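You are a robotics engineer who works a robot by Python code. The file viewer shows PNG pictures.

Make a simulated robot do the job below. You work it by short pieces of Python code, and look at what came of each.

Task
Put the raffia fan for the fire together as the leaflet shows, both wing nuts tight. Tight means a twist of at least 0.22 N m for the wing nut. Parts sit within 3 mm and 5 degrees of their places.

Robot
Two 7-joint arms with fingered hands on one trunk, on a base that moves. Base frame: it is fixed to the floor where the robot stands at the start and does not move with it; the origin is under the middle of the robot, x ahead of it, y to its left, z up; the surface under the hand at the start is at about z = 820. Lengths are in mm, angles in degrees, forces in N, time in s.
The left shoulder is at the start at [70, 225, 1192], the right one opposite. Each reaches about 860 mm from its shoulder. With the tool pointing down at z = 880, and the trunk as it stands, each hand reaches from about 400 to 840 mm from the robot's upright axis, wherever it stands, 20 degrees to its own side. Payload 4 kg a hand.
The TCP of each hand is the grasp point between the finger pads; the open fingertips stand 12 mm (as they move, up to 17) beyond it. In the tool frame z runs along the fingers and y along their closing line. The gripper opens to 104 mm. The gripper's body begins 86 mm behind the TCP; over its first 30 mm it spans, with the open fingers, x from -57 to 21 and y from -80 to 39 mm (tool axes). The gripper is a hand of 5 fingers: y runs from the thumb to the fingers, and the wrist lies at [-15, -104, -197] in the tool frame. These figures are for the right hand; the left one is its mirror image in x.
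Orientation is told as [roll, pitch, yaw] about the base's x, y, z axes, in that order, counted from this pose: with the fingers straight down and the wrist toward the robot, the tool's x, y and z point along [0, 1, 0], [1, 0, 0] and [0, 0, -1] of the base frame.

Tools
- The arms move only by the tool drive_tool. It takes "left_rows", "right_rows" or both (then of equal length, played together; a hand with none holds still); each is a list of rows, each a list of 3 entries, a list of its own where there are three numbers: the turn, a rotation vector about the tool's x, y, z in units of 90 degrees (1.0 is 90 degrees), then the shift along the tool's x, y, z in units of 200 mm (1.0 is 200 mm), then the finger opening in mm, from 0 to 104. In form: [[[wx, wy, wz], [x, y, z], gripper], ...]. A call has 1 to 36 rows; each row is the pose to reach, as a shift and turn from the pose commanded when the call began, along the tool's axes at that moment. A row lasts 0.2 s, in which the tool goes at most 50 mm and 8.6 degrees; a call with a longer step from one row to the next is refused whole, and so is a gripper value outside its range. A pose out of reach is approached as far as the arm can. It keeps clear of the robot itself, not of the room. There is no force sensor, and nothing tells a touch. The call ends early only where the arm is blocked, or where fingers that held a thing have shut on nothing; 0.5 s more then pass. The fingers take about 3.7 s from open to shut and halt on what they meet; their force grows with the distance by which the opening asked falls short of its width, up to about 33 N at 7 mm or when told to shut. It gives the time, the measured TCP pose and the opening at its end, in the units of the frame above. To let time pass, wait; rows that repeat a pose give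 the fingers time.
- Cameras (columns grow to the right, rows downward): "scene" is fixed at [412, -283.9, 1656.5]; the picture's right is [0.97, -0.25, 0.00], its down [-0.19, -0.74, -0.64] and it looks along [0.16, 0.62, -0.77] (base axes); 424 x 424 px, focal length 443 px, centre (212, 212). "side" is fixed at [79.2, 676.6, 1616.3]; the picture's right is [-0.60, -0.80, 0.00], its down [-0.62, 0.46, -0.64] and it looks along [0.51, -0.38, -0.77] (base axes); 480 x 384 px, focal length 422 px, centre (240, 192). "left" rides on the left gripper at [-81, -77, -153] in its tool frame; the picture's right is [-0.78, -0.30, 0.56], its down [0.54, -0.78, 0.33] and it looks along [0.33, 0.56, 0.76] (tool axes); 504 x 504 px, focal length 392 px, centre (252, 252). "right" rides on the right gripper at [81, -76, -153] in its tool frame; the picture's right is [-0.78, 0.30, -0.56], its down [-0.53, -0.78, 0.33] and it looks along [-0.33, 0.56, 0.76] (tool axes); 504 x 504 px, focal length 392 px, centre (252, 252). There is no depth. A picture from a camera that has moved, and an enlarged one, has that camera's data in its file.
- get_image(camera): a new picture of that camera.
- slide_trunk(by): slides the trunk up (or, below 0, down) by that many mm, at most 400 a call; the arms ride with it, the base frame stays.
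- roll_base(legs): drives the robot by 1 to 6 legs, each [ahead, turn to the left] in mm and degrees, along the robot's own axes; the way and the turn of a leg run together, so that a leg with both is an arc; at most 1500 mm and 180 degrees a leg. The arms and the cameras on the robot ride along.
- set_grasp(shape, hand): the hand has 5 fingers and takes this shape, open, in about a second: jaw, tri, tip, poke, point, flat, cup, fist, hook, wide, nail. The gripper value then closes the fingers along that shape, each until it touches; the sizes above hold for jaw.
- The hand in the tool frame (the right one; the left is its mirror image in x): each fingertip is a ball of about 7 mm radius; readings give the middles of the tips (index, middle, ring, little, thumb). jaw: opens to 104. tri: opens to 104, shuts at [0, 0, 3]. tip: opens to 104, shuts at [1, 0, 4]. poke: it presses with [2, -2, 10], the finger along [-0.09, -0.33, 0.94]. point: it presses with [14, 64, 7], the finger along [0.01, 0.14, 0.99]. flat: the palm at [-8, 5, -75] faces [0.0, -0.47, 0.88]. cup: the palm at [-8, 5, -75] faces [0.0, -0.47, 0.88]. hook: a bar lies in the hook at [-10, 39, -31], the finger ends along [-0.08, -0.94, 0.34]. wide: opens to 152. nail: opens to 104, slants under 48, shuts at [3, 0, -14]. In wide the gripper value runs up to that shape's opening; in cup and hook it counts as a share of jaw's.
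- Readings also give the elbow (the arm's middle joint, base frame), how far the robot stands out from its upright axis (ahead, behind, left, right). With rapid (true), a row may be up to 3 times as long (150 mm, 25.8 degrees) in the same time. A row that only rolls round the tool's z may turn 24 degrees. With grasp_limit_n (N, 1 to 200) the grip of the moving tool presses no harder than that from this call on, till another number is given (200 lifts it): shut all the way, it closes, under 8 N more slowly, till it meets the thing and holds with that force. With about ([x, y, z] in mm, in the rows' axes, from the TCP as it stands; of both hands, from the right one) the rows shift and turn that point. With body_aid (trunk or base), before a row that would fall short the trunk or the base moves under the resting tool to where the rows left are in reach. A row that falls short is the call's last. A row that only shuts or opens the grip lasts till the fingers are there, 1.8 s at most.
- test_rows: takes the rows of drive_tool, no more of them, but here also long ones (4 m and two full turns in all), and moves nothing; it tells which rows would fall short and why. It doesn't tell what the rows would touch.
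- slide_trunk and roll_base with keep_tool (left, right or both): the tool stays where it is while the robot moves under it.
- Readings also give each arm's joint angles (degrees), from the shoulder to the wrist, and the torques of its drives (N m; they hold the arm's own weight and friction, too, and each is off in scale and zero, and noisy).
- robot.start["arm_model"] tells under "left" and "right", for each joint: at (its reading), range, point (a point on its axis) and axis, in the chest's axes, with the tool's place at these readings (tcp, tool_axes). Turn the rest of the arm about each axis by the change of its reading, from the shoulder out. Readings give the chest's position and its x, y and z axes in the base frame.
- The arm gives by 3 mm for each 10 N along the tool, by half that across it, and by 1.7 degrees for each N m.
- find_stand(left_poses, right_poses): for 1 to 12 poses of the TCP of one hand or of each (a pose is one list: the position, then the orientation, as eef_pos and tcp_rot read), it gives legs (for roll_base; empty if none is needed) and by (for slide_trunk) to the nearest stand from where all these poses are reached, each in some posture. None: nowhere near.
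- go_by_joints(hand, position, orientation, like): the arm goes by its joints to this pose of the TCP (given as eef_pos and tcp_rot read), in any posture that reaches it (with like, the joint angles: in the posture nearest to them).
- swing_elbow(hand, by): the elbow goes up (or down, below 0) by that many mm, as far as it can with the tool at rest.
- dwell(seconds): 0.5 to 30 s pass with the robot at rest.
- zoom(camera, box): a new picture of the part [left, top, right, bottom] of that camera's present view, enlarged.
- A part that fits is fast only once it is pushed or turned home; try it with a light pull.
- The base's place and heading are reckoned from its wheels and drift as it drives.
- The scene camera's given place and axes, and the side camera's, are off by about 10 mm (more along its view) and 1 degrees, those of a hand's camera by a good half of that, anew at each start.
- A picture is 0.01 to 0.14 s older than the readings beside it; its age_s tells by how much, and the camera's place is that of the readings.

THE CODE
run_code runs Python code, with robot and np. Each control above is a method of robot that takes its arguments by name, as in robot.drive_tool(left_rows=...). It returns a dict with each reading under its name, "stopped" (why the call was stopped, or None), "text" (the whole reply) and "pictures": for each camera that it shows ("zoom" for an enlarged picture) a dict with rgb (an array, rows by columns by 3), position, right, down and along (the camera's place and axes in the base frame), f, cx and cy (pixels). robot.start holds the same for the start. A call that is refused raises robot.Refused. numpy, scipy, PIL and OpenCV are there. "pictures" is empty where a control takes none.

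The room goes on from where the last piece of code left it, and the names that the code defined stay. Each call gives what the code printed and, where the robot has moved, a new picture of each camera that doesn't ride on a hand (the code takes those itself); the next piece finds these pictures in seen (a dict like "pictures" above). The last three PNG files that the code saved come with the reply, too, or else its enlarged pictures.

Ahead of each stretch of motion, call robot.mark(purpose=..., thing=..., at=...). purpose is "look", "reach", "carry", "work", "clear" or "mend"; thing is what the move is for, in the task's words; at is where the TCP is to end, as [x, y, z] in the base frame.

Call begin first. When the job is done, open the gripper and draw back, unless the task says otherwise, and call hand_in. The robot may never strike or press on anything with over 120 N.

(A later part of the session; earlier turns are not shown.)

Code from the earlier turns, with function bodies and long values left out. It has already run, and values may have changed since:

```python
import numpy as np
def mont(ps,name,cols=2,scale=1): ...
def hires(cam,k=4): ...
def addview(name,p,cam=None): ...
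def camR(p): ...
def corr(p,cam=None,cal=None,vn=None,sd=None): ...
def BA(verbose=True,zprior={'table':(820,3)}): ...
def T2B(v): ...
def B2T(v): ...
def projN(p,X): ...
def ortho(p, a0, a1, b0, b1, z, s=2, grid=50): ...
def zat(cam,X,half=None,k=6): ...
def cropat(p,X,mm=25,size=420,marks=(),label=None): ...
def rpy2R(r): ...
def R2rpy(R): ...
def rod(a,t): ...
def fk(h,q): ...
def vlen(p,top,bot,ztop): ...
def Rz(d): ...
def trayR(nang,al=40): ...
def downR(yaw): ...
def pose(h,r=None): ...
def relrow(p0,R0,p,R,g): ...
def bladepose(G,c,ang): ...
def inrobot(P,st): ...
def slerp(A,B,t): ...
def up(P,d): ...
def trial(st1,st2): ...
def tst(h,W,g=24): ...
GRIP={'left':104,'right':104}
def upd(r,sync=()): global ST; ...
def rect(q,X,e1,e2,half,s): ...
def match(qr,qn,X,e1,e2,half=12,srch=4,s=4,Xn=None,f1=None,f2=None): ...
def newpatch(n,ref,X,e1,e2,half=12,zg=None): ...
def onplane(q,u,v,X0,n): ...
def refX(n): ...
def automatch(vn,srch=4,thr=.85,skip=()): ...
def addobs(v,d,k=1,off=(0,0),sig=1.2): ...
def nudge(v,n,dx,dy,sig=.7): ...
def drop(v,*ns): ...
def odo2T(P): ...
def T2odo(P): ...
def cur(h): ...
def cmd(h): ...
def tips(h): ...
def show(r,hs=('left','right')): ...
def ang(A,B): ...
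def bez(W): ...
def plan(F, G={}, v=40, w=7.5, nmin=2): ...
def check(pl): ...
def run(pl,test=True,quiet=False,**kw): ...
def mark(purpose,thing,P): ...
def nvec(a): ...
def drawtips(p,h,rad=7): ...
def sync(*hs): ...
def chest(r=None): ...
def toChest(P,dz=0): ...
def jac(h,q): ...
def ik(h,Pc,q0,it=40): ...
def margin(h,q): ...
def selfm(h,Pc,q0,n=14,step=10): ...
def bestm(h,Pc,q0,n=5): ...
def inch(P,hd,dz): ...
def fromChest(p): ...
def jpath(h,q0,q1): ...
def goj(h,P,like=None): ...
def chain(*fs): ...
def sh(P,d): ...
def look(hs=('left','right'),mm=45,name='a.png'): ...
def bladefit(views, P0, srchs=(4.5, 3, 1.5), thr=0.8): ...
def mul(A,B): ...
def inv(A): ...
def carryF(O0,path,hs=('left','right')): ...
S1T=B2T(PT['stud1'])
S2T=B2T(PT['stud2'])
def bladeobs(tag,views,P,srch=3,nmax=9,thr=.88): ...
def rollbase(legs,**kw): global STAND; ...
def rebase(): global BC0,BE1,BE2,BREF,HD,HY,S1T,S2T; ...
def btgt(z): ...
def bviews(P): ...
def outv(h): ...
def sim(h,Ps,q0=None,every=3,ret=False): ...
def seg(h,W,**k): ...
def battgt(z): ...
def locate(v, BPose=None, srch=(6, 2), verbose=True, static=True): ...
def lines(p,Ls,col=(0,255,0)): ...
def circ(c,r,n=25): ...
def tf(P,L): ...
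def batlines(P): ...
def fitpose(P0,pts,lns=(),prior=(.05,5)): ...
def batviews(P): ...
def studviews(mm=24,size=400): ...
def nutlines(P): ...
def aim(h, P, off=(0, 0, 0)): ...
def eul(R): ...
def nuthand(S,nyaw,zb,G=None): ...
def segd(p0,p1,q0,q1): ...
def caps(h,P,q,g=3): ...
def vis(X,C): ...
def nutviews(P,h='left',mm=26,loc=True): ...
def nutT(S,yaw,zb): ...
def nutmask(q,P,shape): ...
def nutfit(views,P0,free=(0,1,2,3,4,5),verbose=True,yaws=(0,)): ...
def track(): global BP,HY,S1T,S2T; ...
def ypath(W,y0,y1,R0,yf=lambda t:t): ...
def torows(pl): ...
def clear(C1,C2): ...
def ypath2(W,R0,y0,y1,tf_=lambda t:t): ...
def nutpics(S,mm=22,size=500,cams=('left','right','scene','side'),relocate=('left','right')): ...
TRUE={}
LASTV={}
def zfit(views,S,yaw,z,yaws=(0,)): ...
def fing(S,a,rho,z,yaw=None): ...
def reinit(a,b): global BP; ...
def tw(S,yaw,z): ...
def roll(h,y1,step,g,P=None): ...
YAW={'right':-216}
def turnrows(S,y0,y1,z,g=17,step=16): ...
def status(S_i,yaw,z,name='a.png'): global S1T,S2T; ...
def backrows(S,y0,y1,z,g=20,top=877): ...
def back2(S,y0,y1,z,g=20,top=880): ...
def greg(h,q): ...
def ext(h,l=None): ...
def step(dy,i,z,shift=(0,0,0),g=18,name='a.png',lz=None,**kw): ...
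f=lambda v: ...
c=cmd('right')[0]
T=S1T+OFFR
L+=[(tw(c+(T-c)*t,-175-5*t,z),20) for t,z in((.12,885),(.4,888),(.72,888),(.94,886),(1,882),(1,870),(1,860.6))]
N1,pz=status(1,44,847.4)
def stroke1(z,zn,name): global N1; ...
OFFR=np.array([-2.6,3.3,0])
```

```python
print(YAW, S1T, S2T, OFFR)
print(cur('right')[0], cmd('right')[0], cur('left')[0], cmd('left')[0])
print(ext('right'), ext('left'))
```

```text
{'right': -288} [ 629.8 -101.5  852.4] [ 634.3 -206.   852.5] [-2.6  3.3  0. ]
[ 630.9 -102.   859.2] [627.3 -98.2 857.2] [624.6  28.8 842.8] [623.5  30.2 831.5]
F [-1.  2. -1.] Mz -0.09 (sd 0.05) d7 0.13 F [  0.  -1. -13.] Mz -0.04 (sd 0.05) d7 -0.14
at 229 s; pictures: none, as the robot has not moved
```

```python
mark('work','wing nut on the grip-side stud',tw(S1T+OFFR,-288,857))
print(stroke1(857,843.9,'a.png'))
```

```text
t 235.5 stopped None chest z 1188.9
right T [ 629.5 -101.3  860.1] rpy [-0.1 -0.3 72. ] err [ 2.3 -3.1  3.1] [ 0.3 -0.2  0. ] gap 18.5 q [92.3, 39.9, -117.1, 100.9, -74.9, 29.3, 152.0] elb [ 445.4 -428.5 1187.8]
   tips [[0.0, 16.4, 3.3], [-8.7, -3.7, -47.3], [-24.8, -7.6, -54.9], [-37.5, -8.3, -61.9], [0.6, -17.6, 3.9]] tq [15.09, -0.43, 7.32, 2.09, 0.31, -0.91, 0.28]
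track [17, 23] med 0.10 studs [ 629.8 -101.5  852.4] [ 634.2 -206.1  852.5] -87.6
locate 8 0 med 0.03 [0.04, 0.01, 0.0] [-1.  -0.7 -1. ]
locate 1 2 med 0.01 [0.13, -0.03, -0.06] [-0.  -0.   0.6]
nut bottom 843.9 yaw 44.0 (to fan 131.6) tcp-stud [-0.1  0.4  8.5] true-cmd [ 2.5 -3.   3.9]
ahead 27.9 L F [  1.  -1. -15.] Mz 0.06 (sd 0.05) d7 -0.11  R F [-2.  1.  1.] Mz 0.04 (sd 0.05) d7 0.05
True
at 235 s; pictures: scene, side, a.png
```

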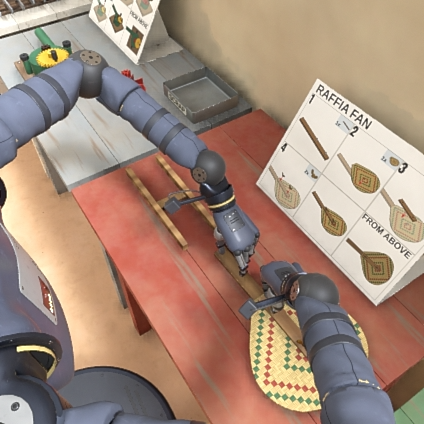

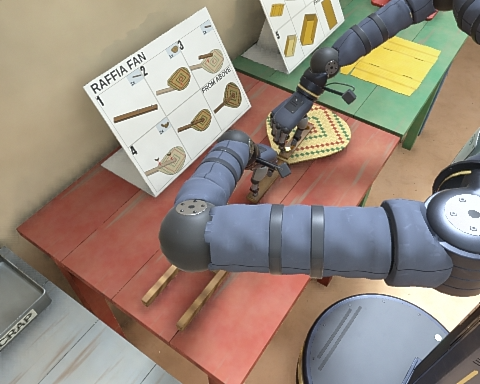

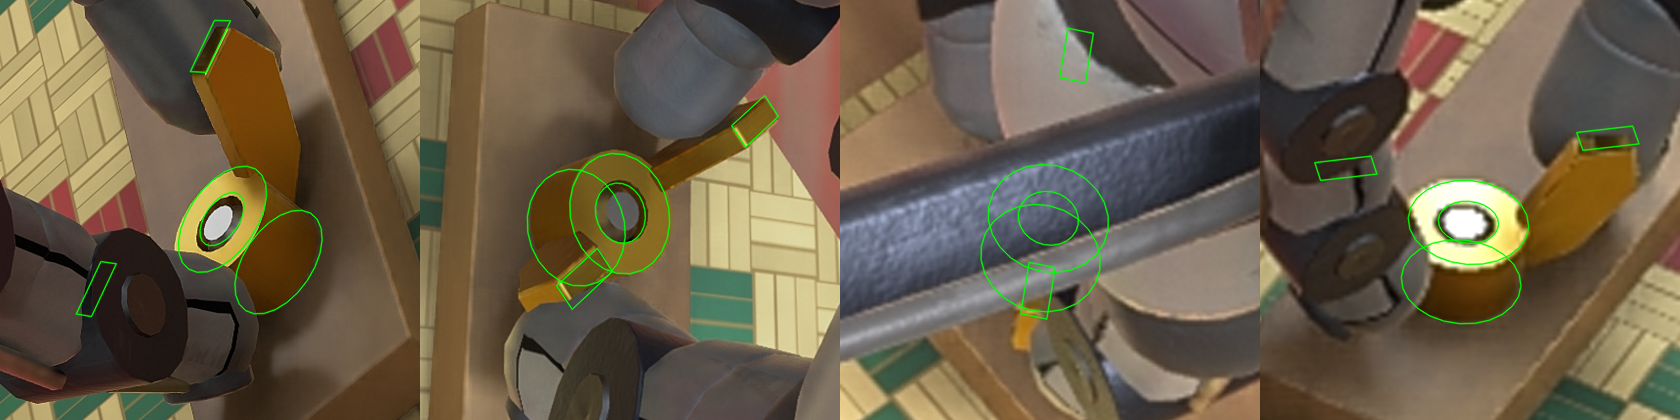

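```python
mark('work','wing nut on the grip-side stud',tw(S1T+OFFR,-200,856.5))
r=run({'right':backrows(S1T,-288,-82,856.5,18,880)+turnrows(S1T,-82,-200,856.5,15,step=12)});YAW['right']=-200
N1,pz=status(1,-228,843.7,'a.png');print('ahead',(R2rpy(TRUE['right'][1])[2]-eul(N1[1])[2]+90)%180-90);print(ext('left'),ext('right'))
```

```text
t 241.3 stopped None chest z 1189.2
right T [ 629.3 -103.1  858.2] rpy [  0.    0.2 160.2] err [ 2.1 -4.9  1.7] [-0.1 -0.2  0.2] gap 16.4 q [81.0, 17.4, -100.0, 64.3, -59.8, 92.7, 60.2] elb [ 500.3 -314.3 1135.4]
   tips [[0.7, 12.2, 2.8], [-8.8, -2.4, -52.8], [-24.5, -6.4, -60.9], [-37.1, -7.4, -66.5], [-7.0, -16.3, 1.5]] tq [18.94, -1.05, 7.33, 1.01, 0.83, -1.09, 0.26]
track [6, 26] med 0.03 studs [ 629.9 -101.2  852.4] [ 634.3 -205.8  852.5] -87.6
locate 8 0 med 0.03 [0.04, -0.01, 0.0] [-1.  -0.6 -1. ]
locate 9 0 med 0.01 [-0.0, 0.12, -0.1] [0.2 0.3 1. ]
nut bottom 843.7 yaw 148.2 (to fan 55.8) tcp-stud [-0.4 -1.5  6.9] true-cmd [ 2.4 -4.5  2.8]
ahead 11.938923306773944
F [ -0.  -0. -13.] Mz 0.01 (sd 0.05) d7 -0.09 F [ 3.  4. -1.] Mz -0.27 (sd 0.05) d7 0.03
at 241 s; pictures: scene, side, a.png
```

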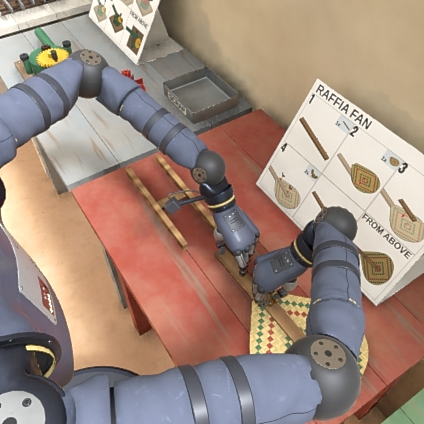

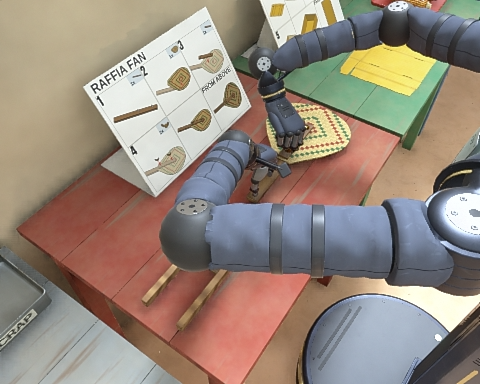

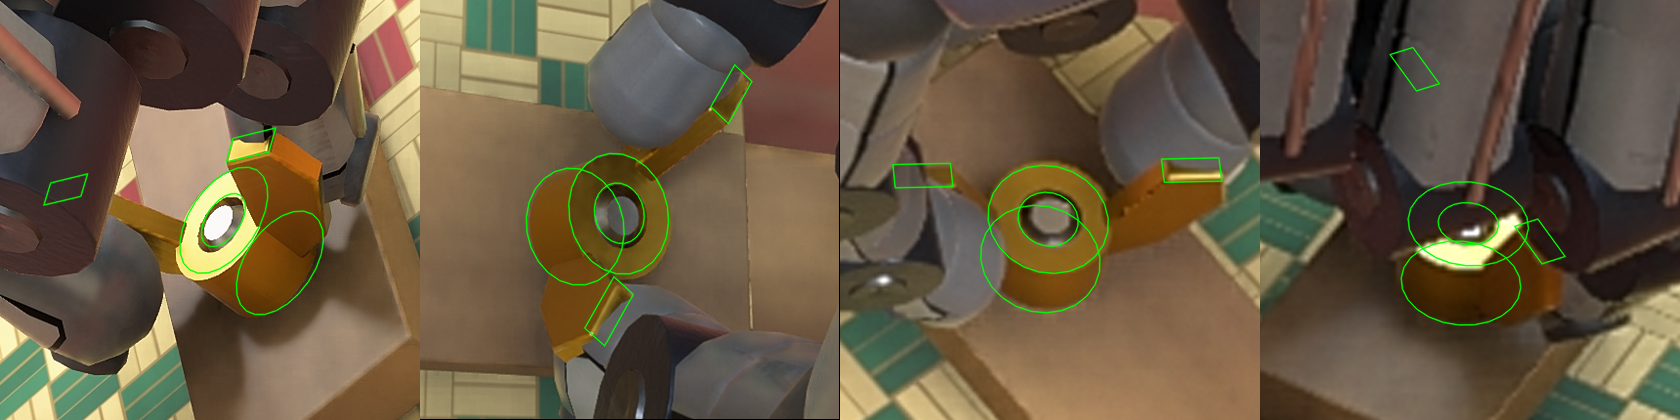

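```python
N1=step(-24,1,843.7,g=15)
```

```text
t 242.2 stopped None chest z 1189.2
right T [ 628.  -101.4  857.7] rpy [  0.    0.2 136.4] err [ 0.8 -3.2  1.2] [-0.1 -0.1  0.4] gap 16.1 q [80.1, 25.1, -98.1, 72.1, -57.5, 79.7, 79.6] elb [ 485.5 -353.2 1131.6]
   tips [[1.8, 12.1, 2.4], [-8.8, -2.4, -52.8], [-24.5, -6.4, -60.9], [-37.1, -7.4, -66.5], [-8.8, -16.6, 1.8]] tq [19.03, 0.19, 8.57, 0.44, 0.68, -1.41, 0.33]
track [19, 26] med 0.09 studs [ 630.4 -101.4  852.4] [ 635.1 -205.9  852.5] -87.5
locate 9 0 med 0.02 [0.03, -0.04, -0.04] [-0.2 -1.   0.7]
locate 5 0 med 0.02 [-0.02, 0.0, 0.01] [ 0.  -1.1  0.3]
nut bottom 844.0 yaw 130.4 (to fan 37.9) tcp-stud [-2.8 -1.1  5.5] true-cmd [ 0.5 -4.2  1.4]
hand ahead of wing 6.0
L F [ -0.  -1. -13.] Mz -0.03 (sd 0.05) d7 -0.11  R F [4. 3. 1.] Mz -0.35 (sd 0.05) d7 0.10
at 242 s; pictures: scene, side, a.png
```

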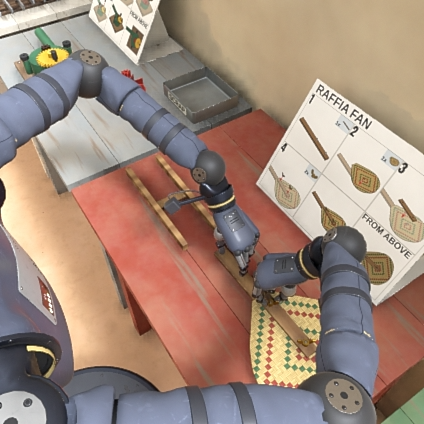

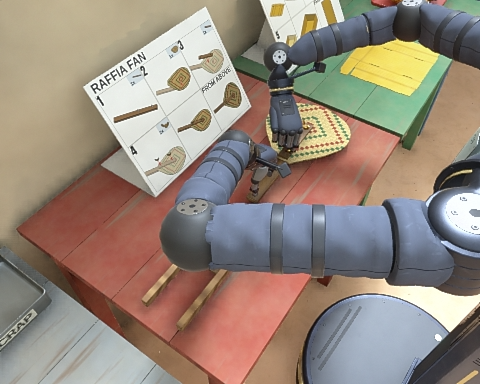

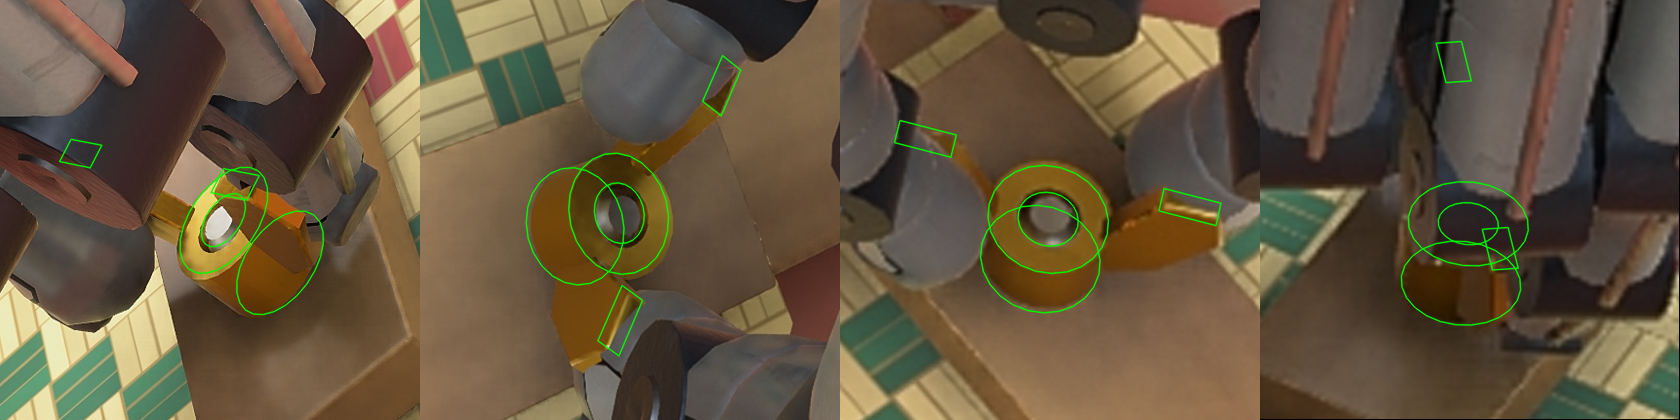

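```python
N1=step(-16,1,843.7,shift=(1,0,0),g=15)
```

```text
t 242.9 stopped None chest z 1188.9
right T [ 627.4 -101.1  858.7] rpy [ -0.3  -0.1 120.9] err [-0.8 -2.9  2.2] [ 0.2 -0.2  0.9] gap 16.0 q [80.5, 30.2, -99.1, 78.5, -56.8, 68.9, 92.3] elb [ 470.1 -381.5 1137.2]
   tips [[1.7, 11.6, 3.1], [-8.8, -2.4, -52.8], [-24.5, -6.4, -60.9], [-37.1, -7.4, -66.5], [-11.4, -15.8, 2.7]] tq [18.96, -0.04, 9.33, 0.49, 0.78, -1.63, 0.44]
track [20, 25] med 0.06 studs [ 631.2 -101.2  852.4] [ 636.3 -205.7  852.5] -87.2
locate 9 0 med 0.03 [0.01, -0.04, -0.02] [-0.3 -1.   0.7]
locate 5 0 med 0.02 [0.04, 0.02, -0.05] [0.1 0.4 0.5]
nut bottom 844.1 yaw 121.2 (to fan 28.5) tcp-stud [-3.6  0.6  6.9] true-cmd [-0.5 -2.4  2.8]
hand ahead of wing -0.4
L F [ -1.  -0. -12.] Mz 0.03 (sd 0.05) d7 -0.02  R F [4. 3. 2.] Mz -0.45 (sd 0.05) d7 0.20
at 243 s; pictures: scene, side, a.png
```

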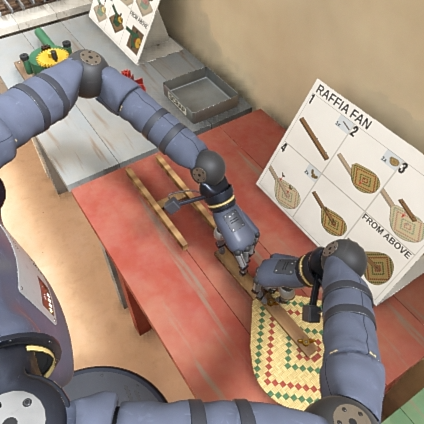

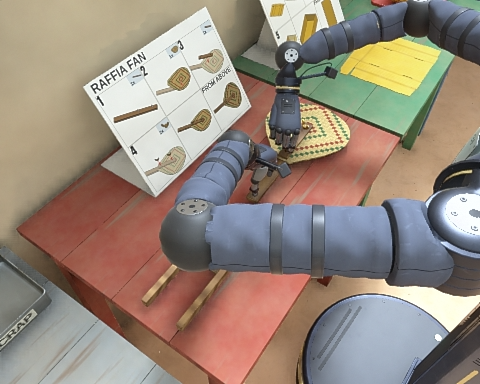

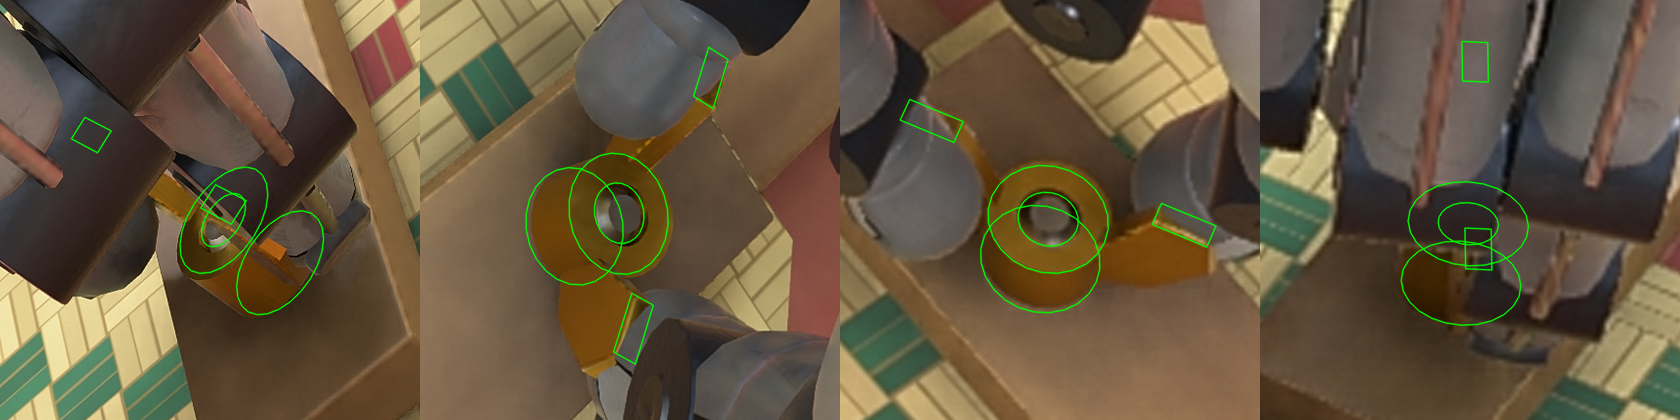

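```python
c=cmd('right')[0];y0=YAW['right'];print(c,y0,GRIP)
Rr=[(tw(c,y0+10,c[2]),15),(tw(c,y0+26,c[2]),20),(tw(c,y0+40,c[2]+1),20),(tw(c,y0+46,c[2]+9),20),(tw(c,y0+50,c[2]+24),20)]
offs=[(-1,-2,46),(-5,-8,72),(-13,-18,98),(-24,-30,120),(-35,-42,135),(-43,-50,143),(-46,-53,145)]
gs=[26,32,38,44,50,56,60]
Rr+=[(tw(c+np.array(o),y0+50+2*(k+1),c[2]+o[2]),g) for k,(o,g) in enumerate(zip(offs,gs))]
Lc=cmd('left')
lo=[(0,0,0)]*4+[(0,0,3),(0,0,13),(-1,2,35),(-7,10,68),(-18,22,102),(-31,36,130),(-41,47,147),(-45,51,153)]
Ll=[(sh(Lc,list(o)),56) for o in lo]
PLZ={'right':Rr,'left':Ll};print(len(Rr),len(Ll))
check(PLZ)
```

```text
[628.2 -98.2 856.5] -240 {'left': 56, 'right': 15}
12 12
at 243 s; pictures: scene, side
```

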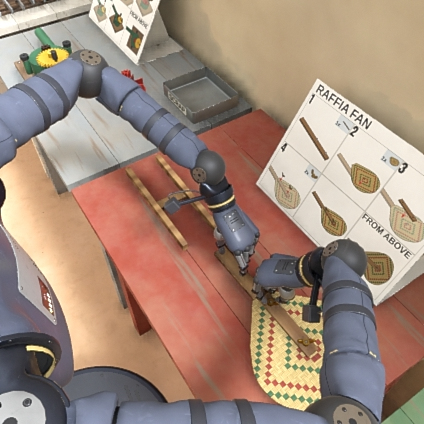

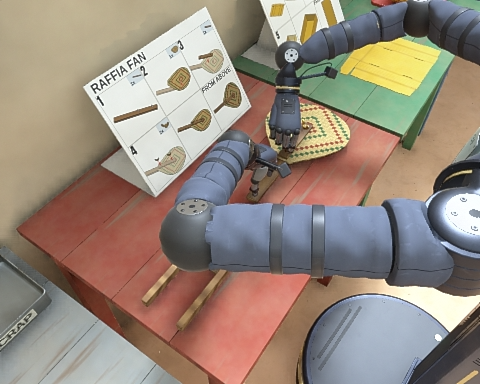

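```python
print(check(PLZ))
```

```text
every row is in reach
at 243 s; pictures: scene, side
```

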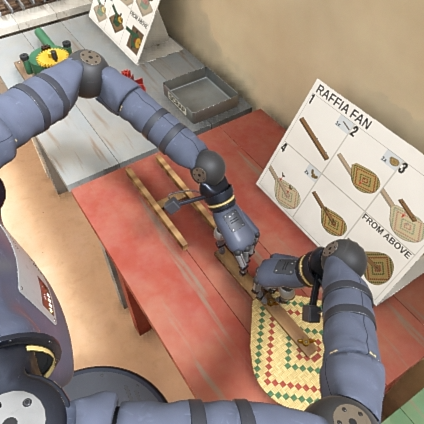

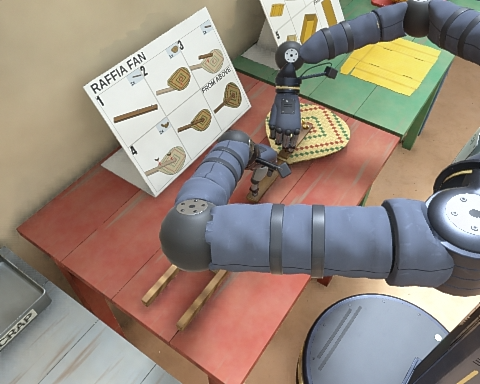

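```python
try:
    N2,pz=status(2,146,843.7,'a.png')
except Exception as e: print(e)
```

```text
track [20, 25] med 0.06 studs [ 631.2 -101.2  852.4] [ 636.3 -205.7  852.5] -87.2
locate 9 0 med 0.03 [0.01, -0.04, -0.02] [-0.3 -1.   0.6]
locate 5 0 med 0.02 [0.04, 0.02, -0.05] [0.1 0.5 0.5]
nut bottom 843.2 yaw 148.5 (to fan 55.7) tcp-stud [ -8.6 105.1   6.8] true-cmd [-0.5 -2.4  2.8]
at 243 s; pictures: a.png
```

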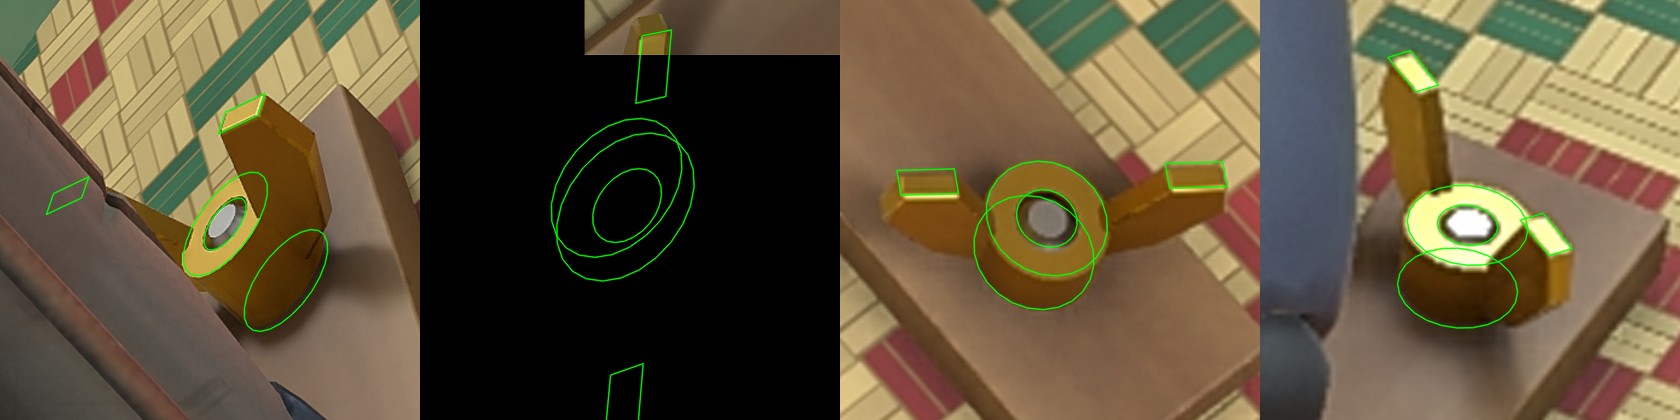

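```python
mark('clear','raffia fan',Rr[-1][0])
r=run(PLZ)
```

```text
t 246.4 stopped None chest z 1190.6
right T [ 583.  -155.6 1002.6] rpy [  -0.2    0.4 -175.6] err [ 0.8 -4.4  1.1] [ 0.2 -0.4  0.4] gap 58.7 q [101.1, 26.6, -104.6, 85.4, -51.6, 105.6, 50.1] elb [ 482.5 -365.8 1244.6]
   tips [[-0.3, 35.7, 4.2], [-8.3, -2.4, -47.1], [-24.7, -7.0, -56.3], [-36.2, -8.1, -62.5], [0.2, -37.5, 2.5]] tq [17.44, 0.18, 6.66, -0.06, 0.41, 0.13, 0.28]
left T [577.8  81.1 989.9] rpy [ -0.1   0.  -86.4] err [-0.8 -0.2  5.4] [-0.2 -0.2 -0.1] gap 56.6 q [100.9, 51.8, -103.8, 118.1, 107.3, -47.4, -23.2] elb [ 454.9  466.6 1229.6]
   tips [[-0.1, 35.3, 3.8], [8.5, -4.2, -47.3], [25.0, -6.9, -54.6], [36.0, -8.0, -62.1], [-0.1, -35.5, 3.2]] tq [12.49, -1.78, 5.6, 0.74, 0.45, 0.81, -0.15]
at 246 s; pictures: scene, side
```

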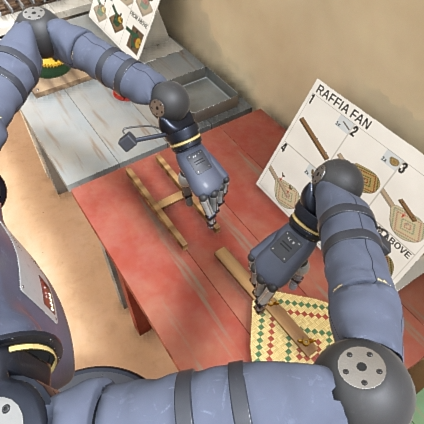

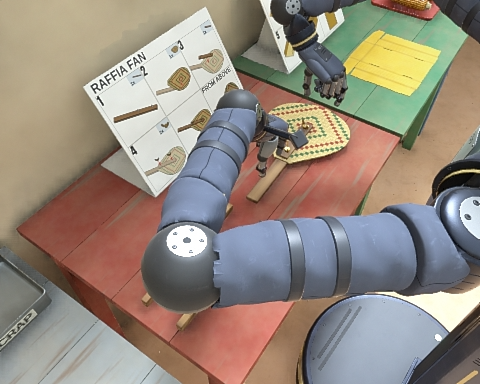

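```python
from PIL import Image
try:
    N1,pz=status(1,121,843.7,'a.png');N2,pz=status(2,148,843.7,'b.png')
    A=np.vstack([np.array(Image.open('a.png').convert('RGB')),np.array(Image.open('b.png').convert('RGB'))]);Image.fromarray(A).save('a.png')
except Exception as e: print('ERR',e)
ims=[robot.get_image(camera=c)['pictures'][c]['rgb'] for c in ('left','right')]
ims.append(robot.zoom(camera='scene',box=[200,235,350,385])['pictures']['zoom']['rgb'])
Image.fromarray(np.hstack([np.array(Image.fromarray(np.uint8(i)).resize((600,600))) for i in ims])).save('b.png')
```

```text
track [13, 33] med 0.03 studs [ 631.2 -101.2  852.4] [ 636.2 -205.7  852.5] -87.3
locate 41 0 med 0.01 [0.06, 0.04, -0.06] [ 0.6 -0.3  0.9]
locate 15 0 med 0.02 [0.06, 0.11, -0.06] [-0.2  0.6 -1.3]
nut bottom 843.7 yaw 123.1 (to fan 30.3) tcp-stud [-48.5 -53.4 149.2] true-cmd [ 0.6 -3.4  0.1]
track [13, 33] med 0.03 studs [ 631.2 -101.2  852.4] [ 636.2 -205.7  852.5] -87.3
locate 41 0 med 0.01 [0.06, 0.04, -0.05] [ 0.6 -0.3  0.9]
locate 15 0 med 0.02 [0.06, 0.11, -0.05] [-0.3  0.6 -1.3]
nut bottom 843.6 yaw 148.4 (to fan 55.7) tcp-stud [-53.5  51.  149.1] true-cmd [ 0.6 -3.4  0.1]
at 246 s; pictures: a.png, b.png
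```

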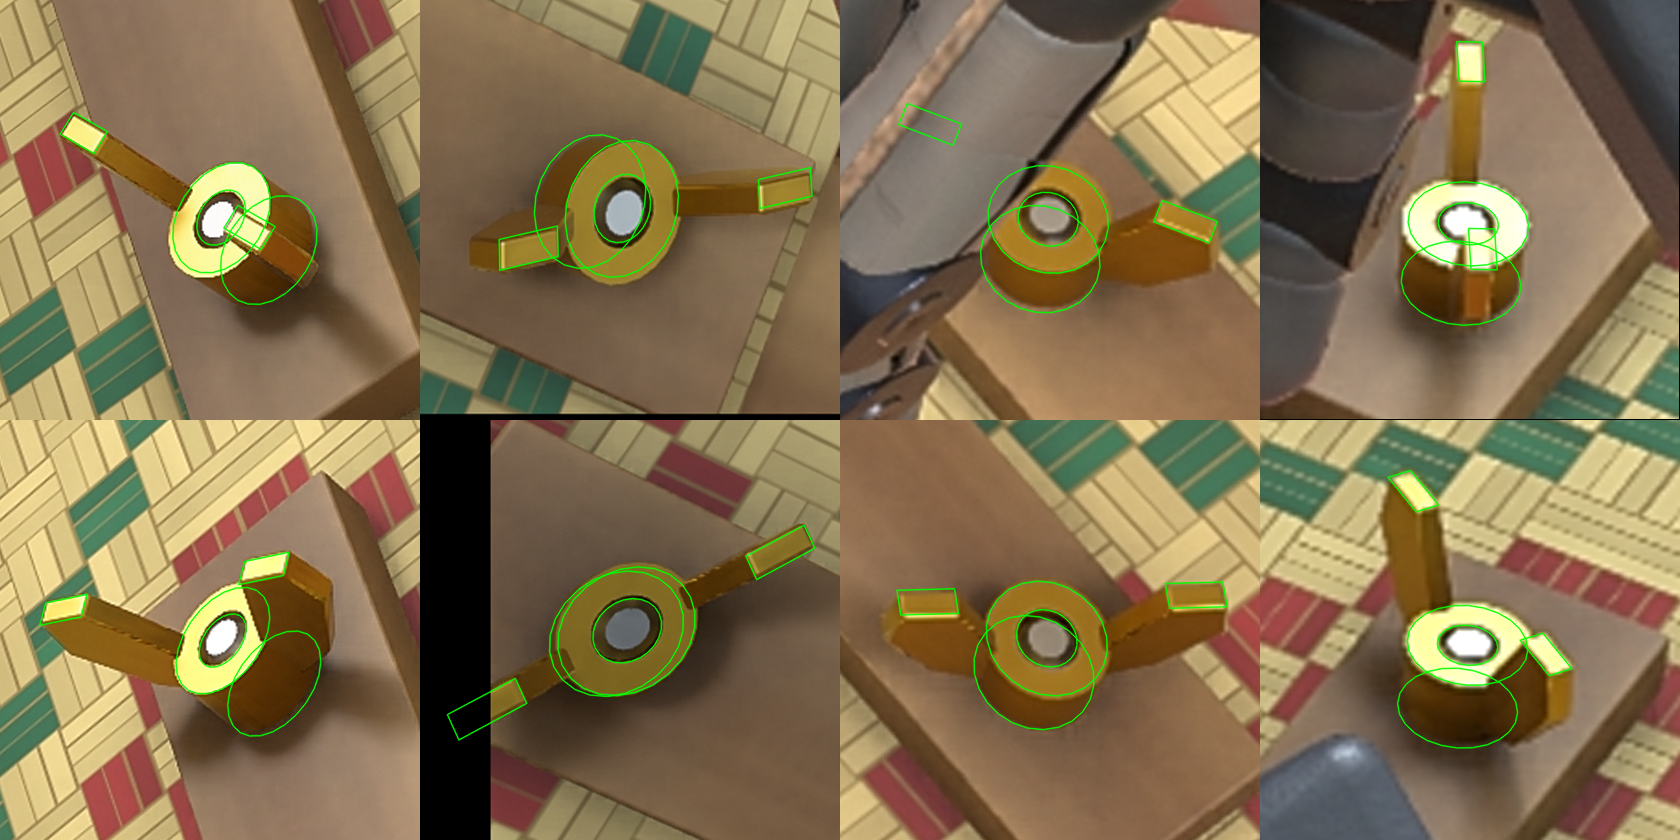

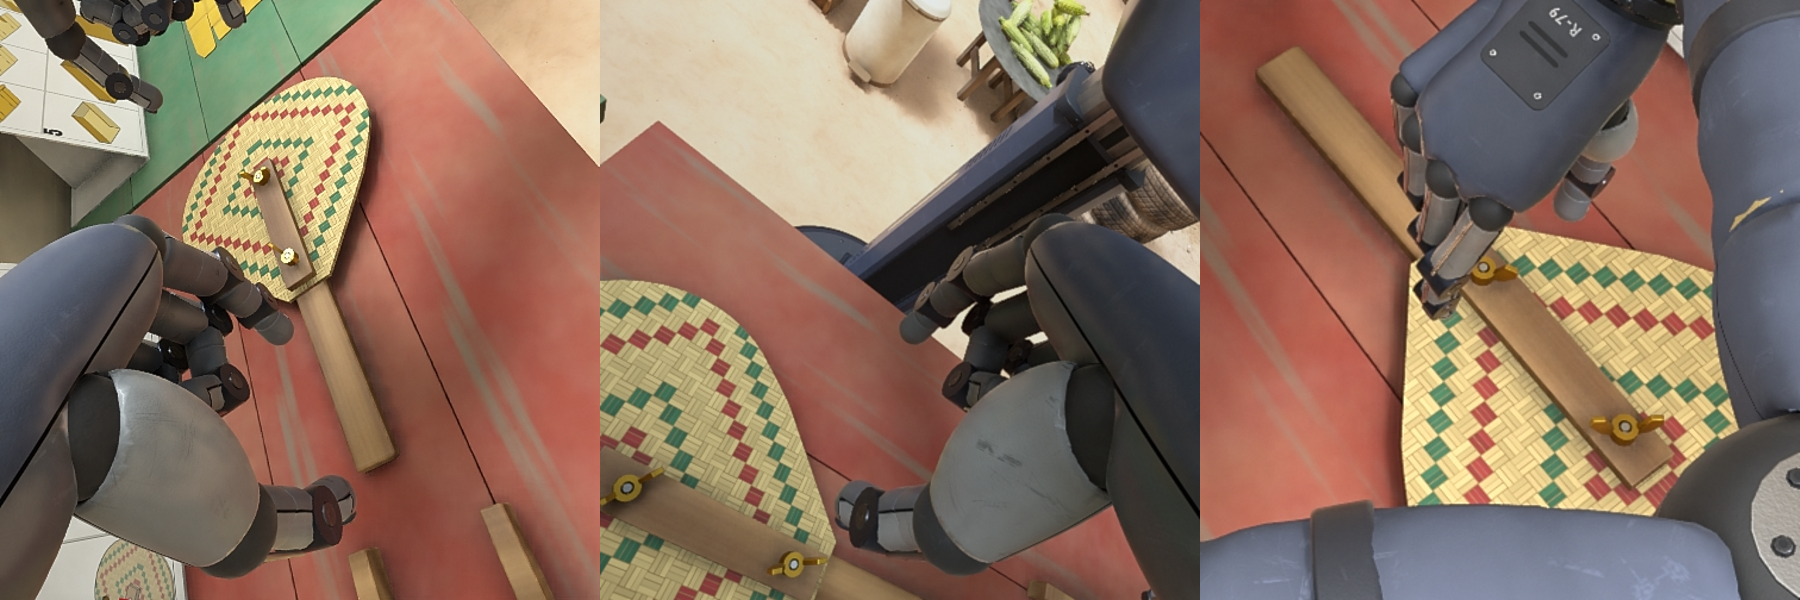

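```python
Pm=(S1T+S2T)/2;Pm[2]=843.7
out=[]
for c in ('left','right','scene'):
    v=hires(c,4)
    if c in LASTV: v['name']=LASTV[c]
    out.append(lines(cropat(v,T2B(Pm),85,600),batlines(battgt(843.7))))
mont(out,'a.png',3)
```

```text
at 246 s; pictures: a.png
```

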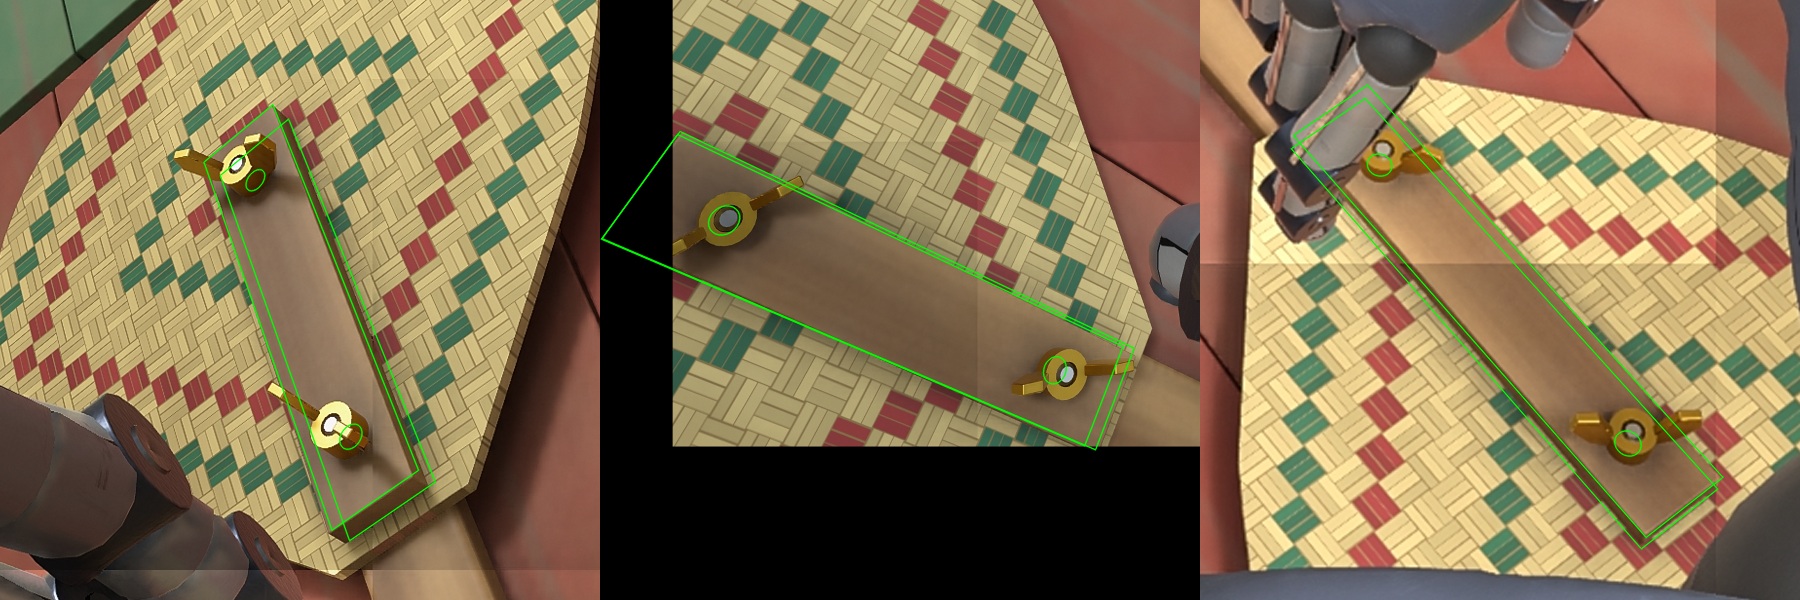

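Request:
hand_in()

```text
Handed in.
```

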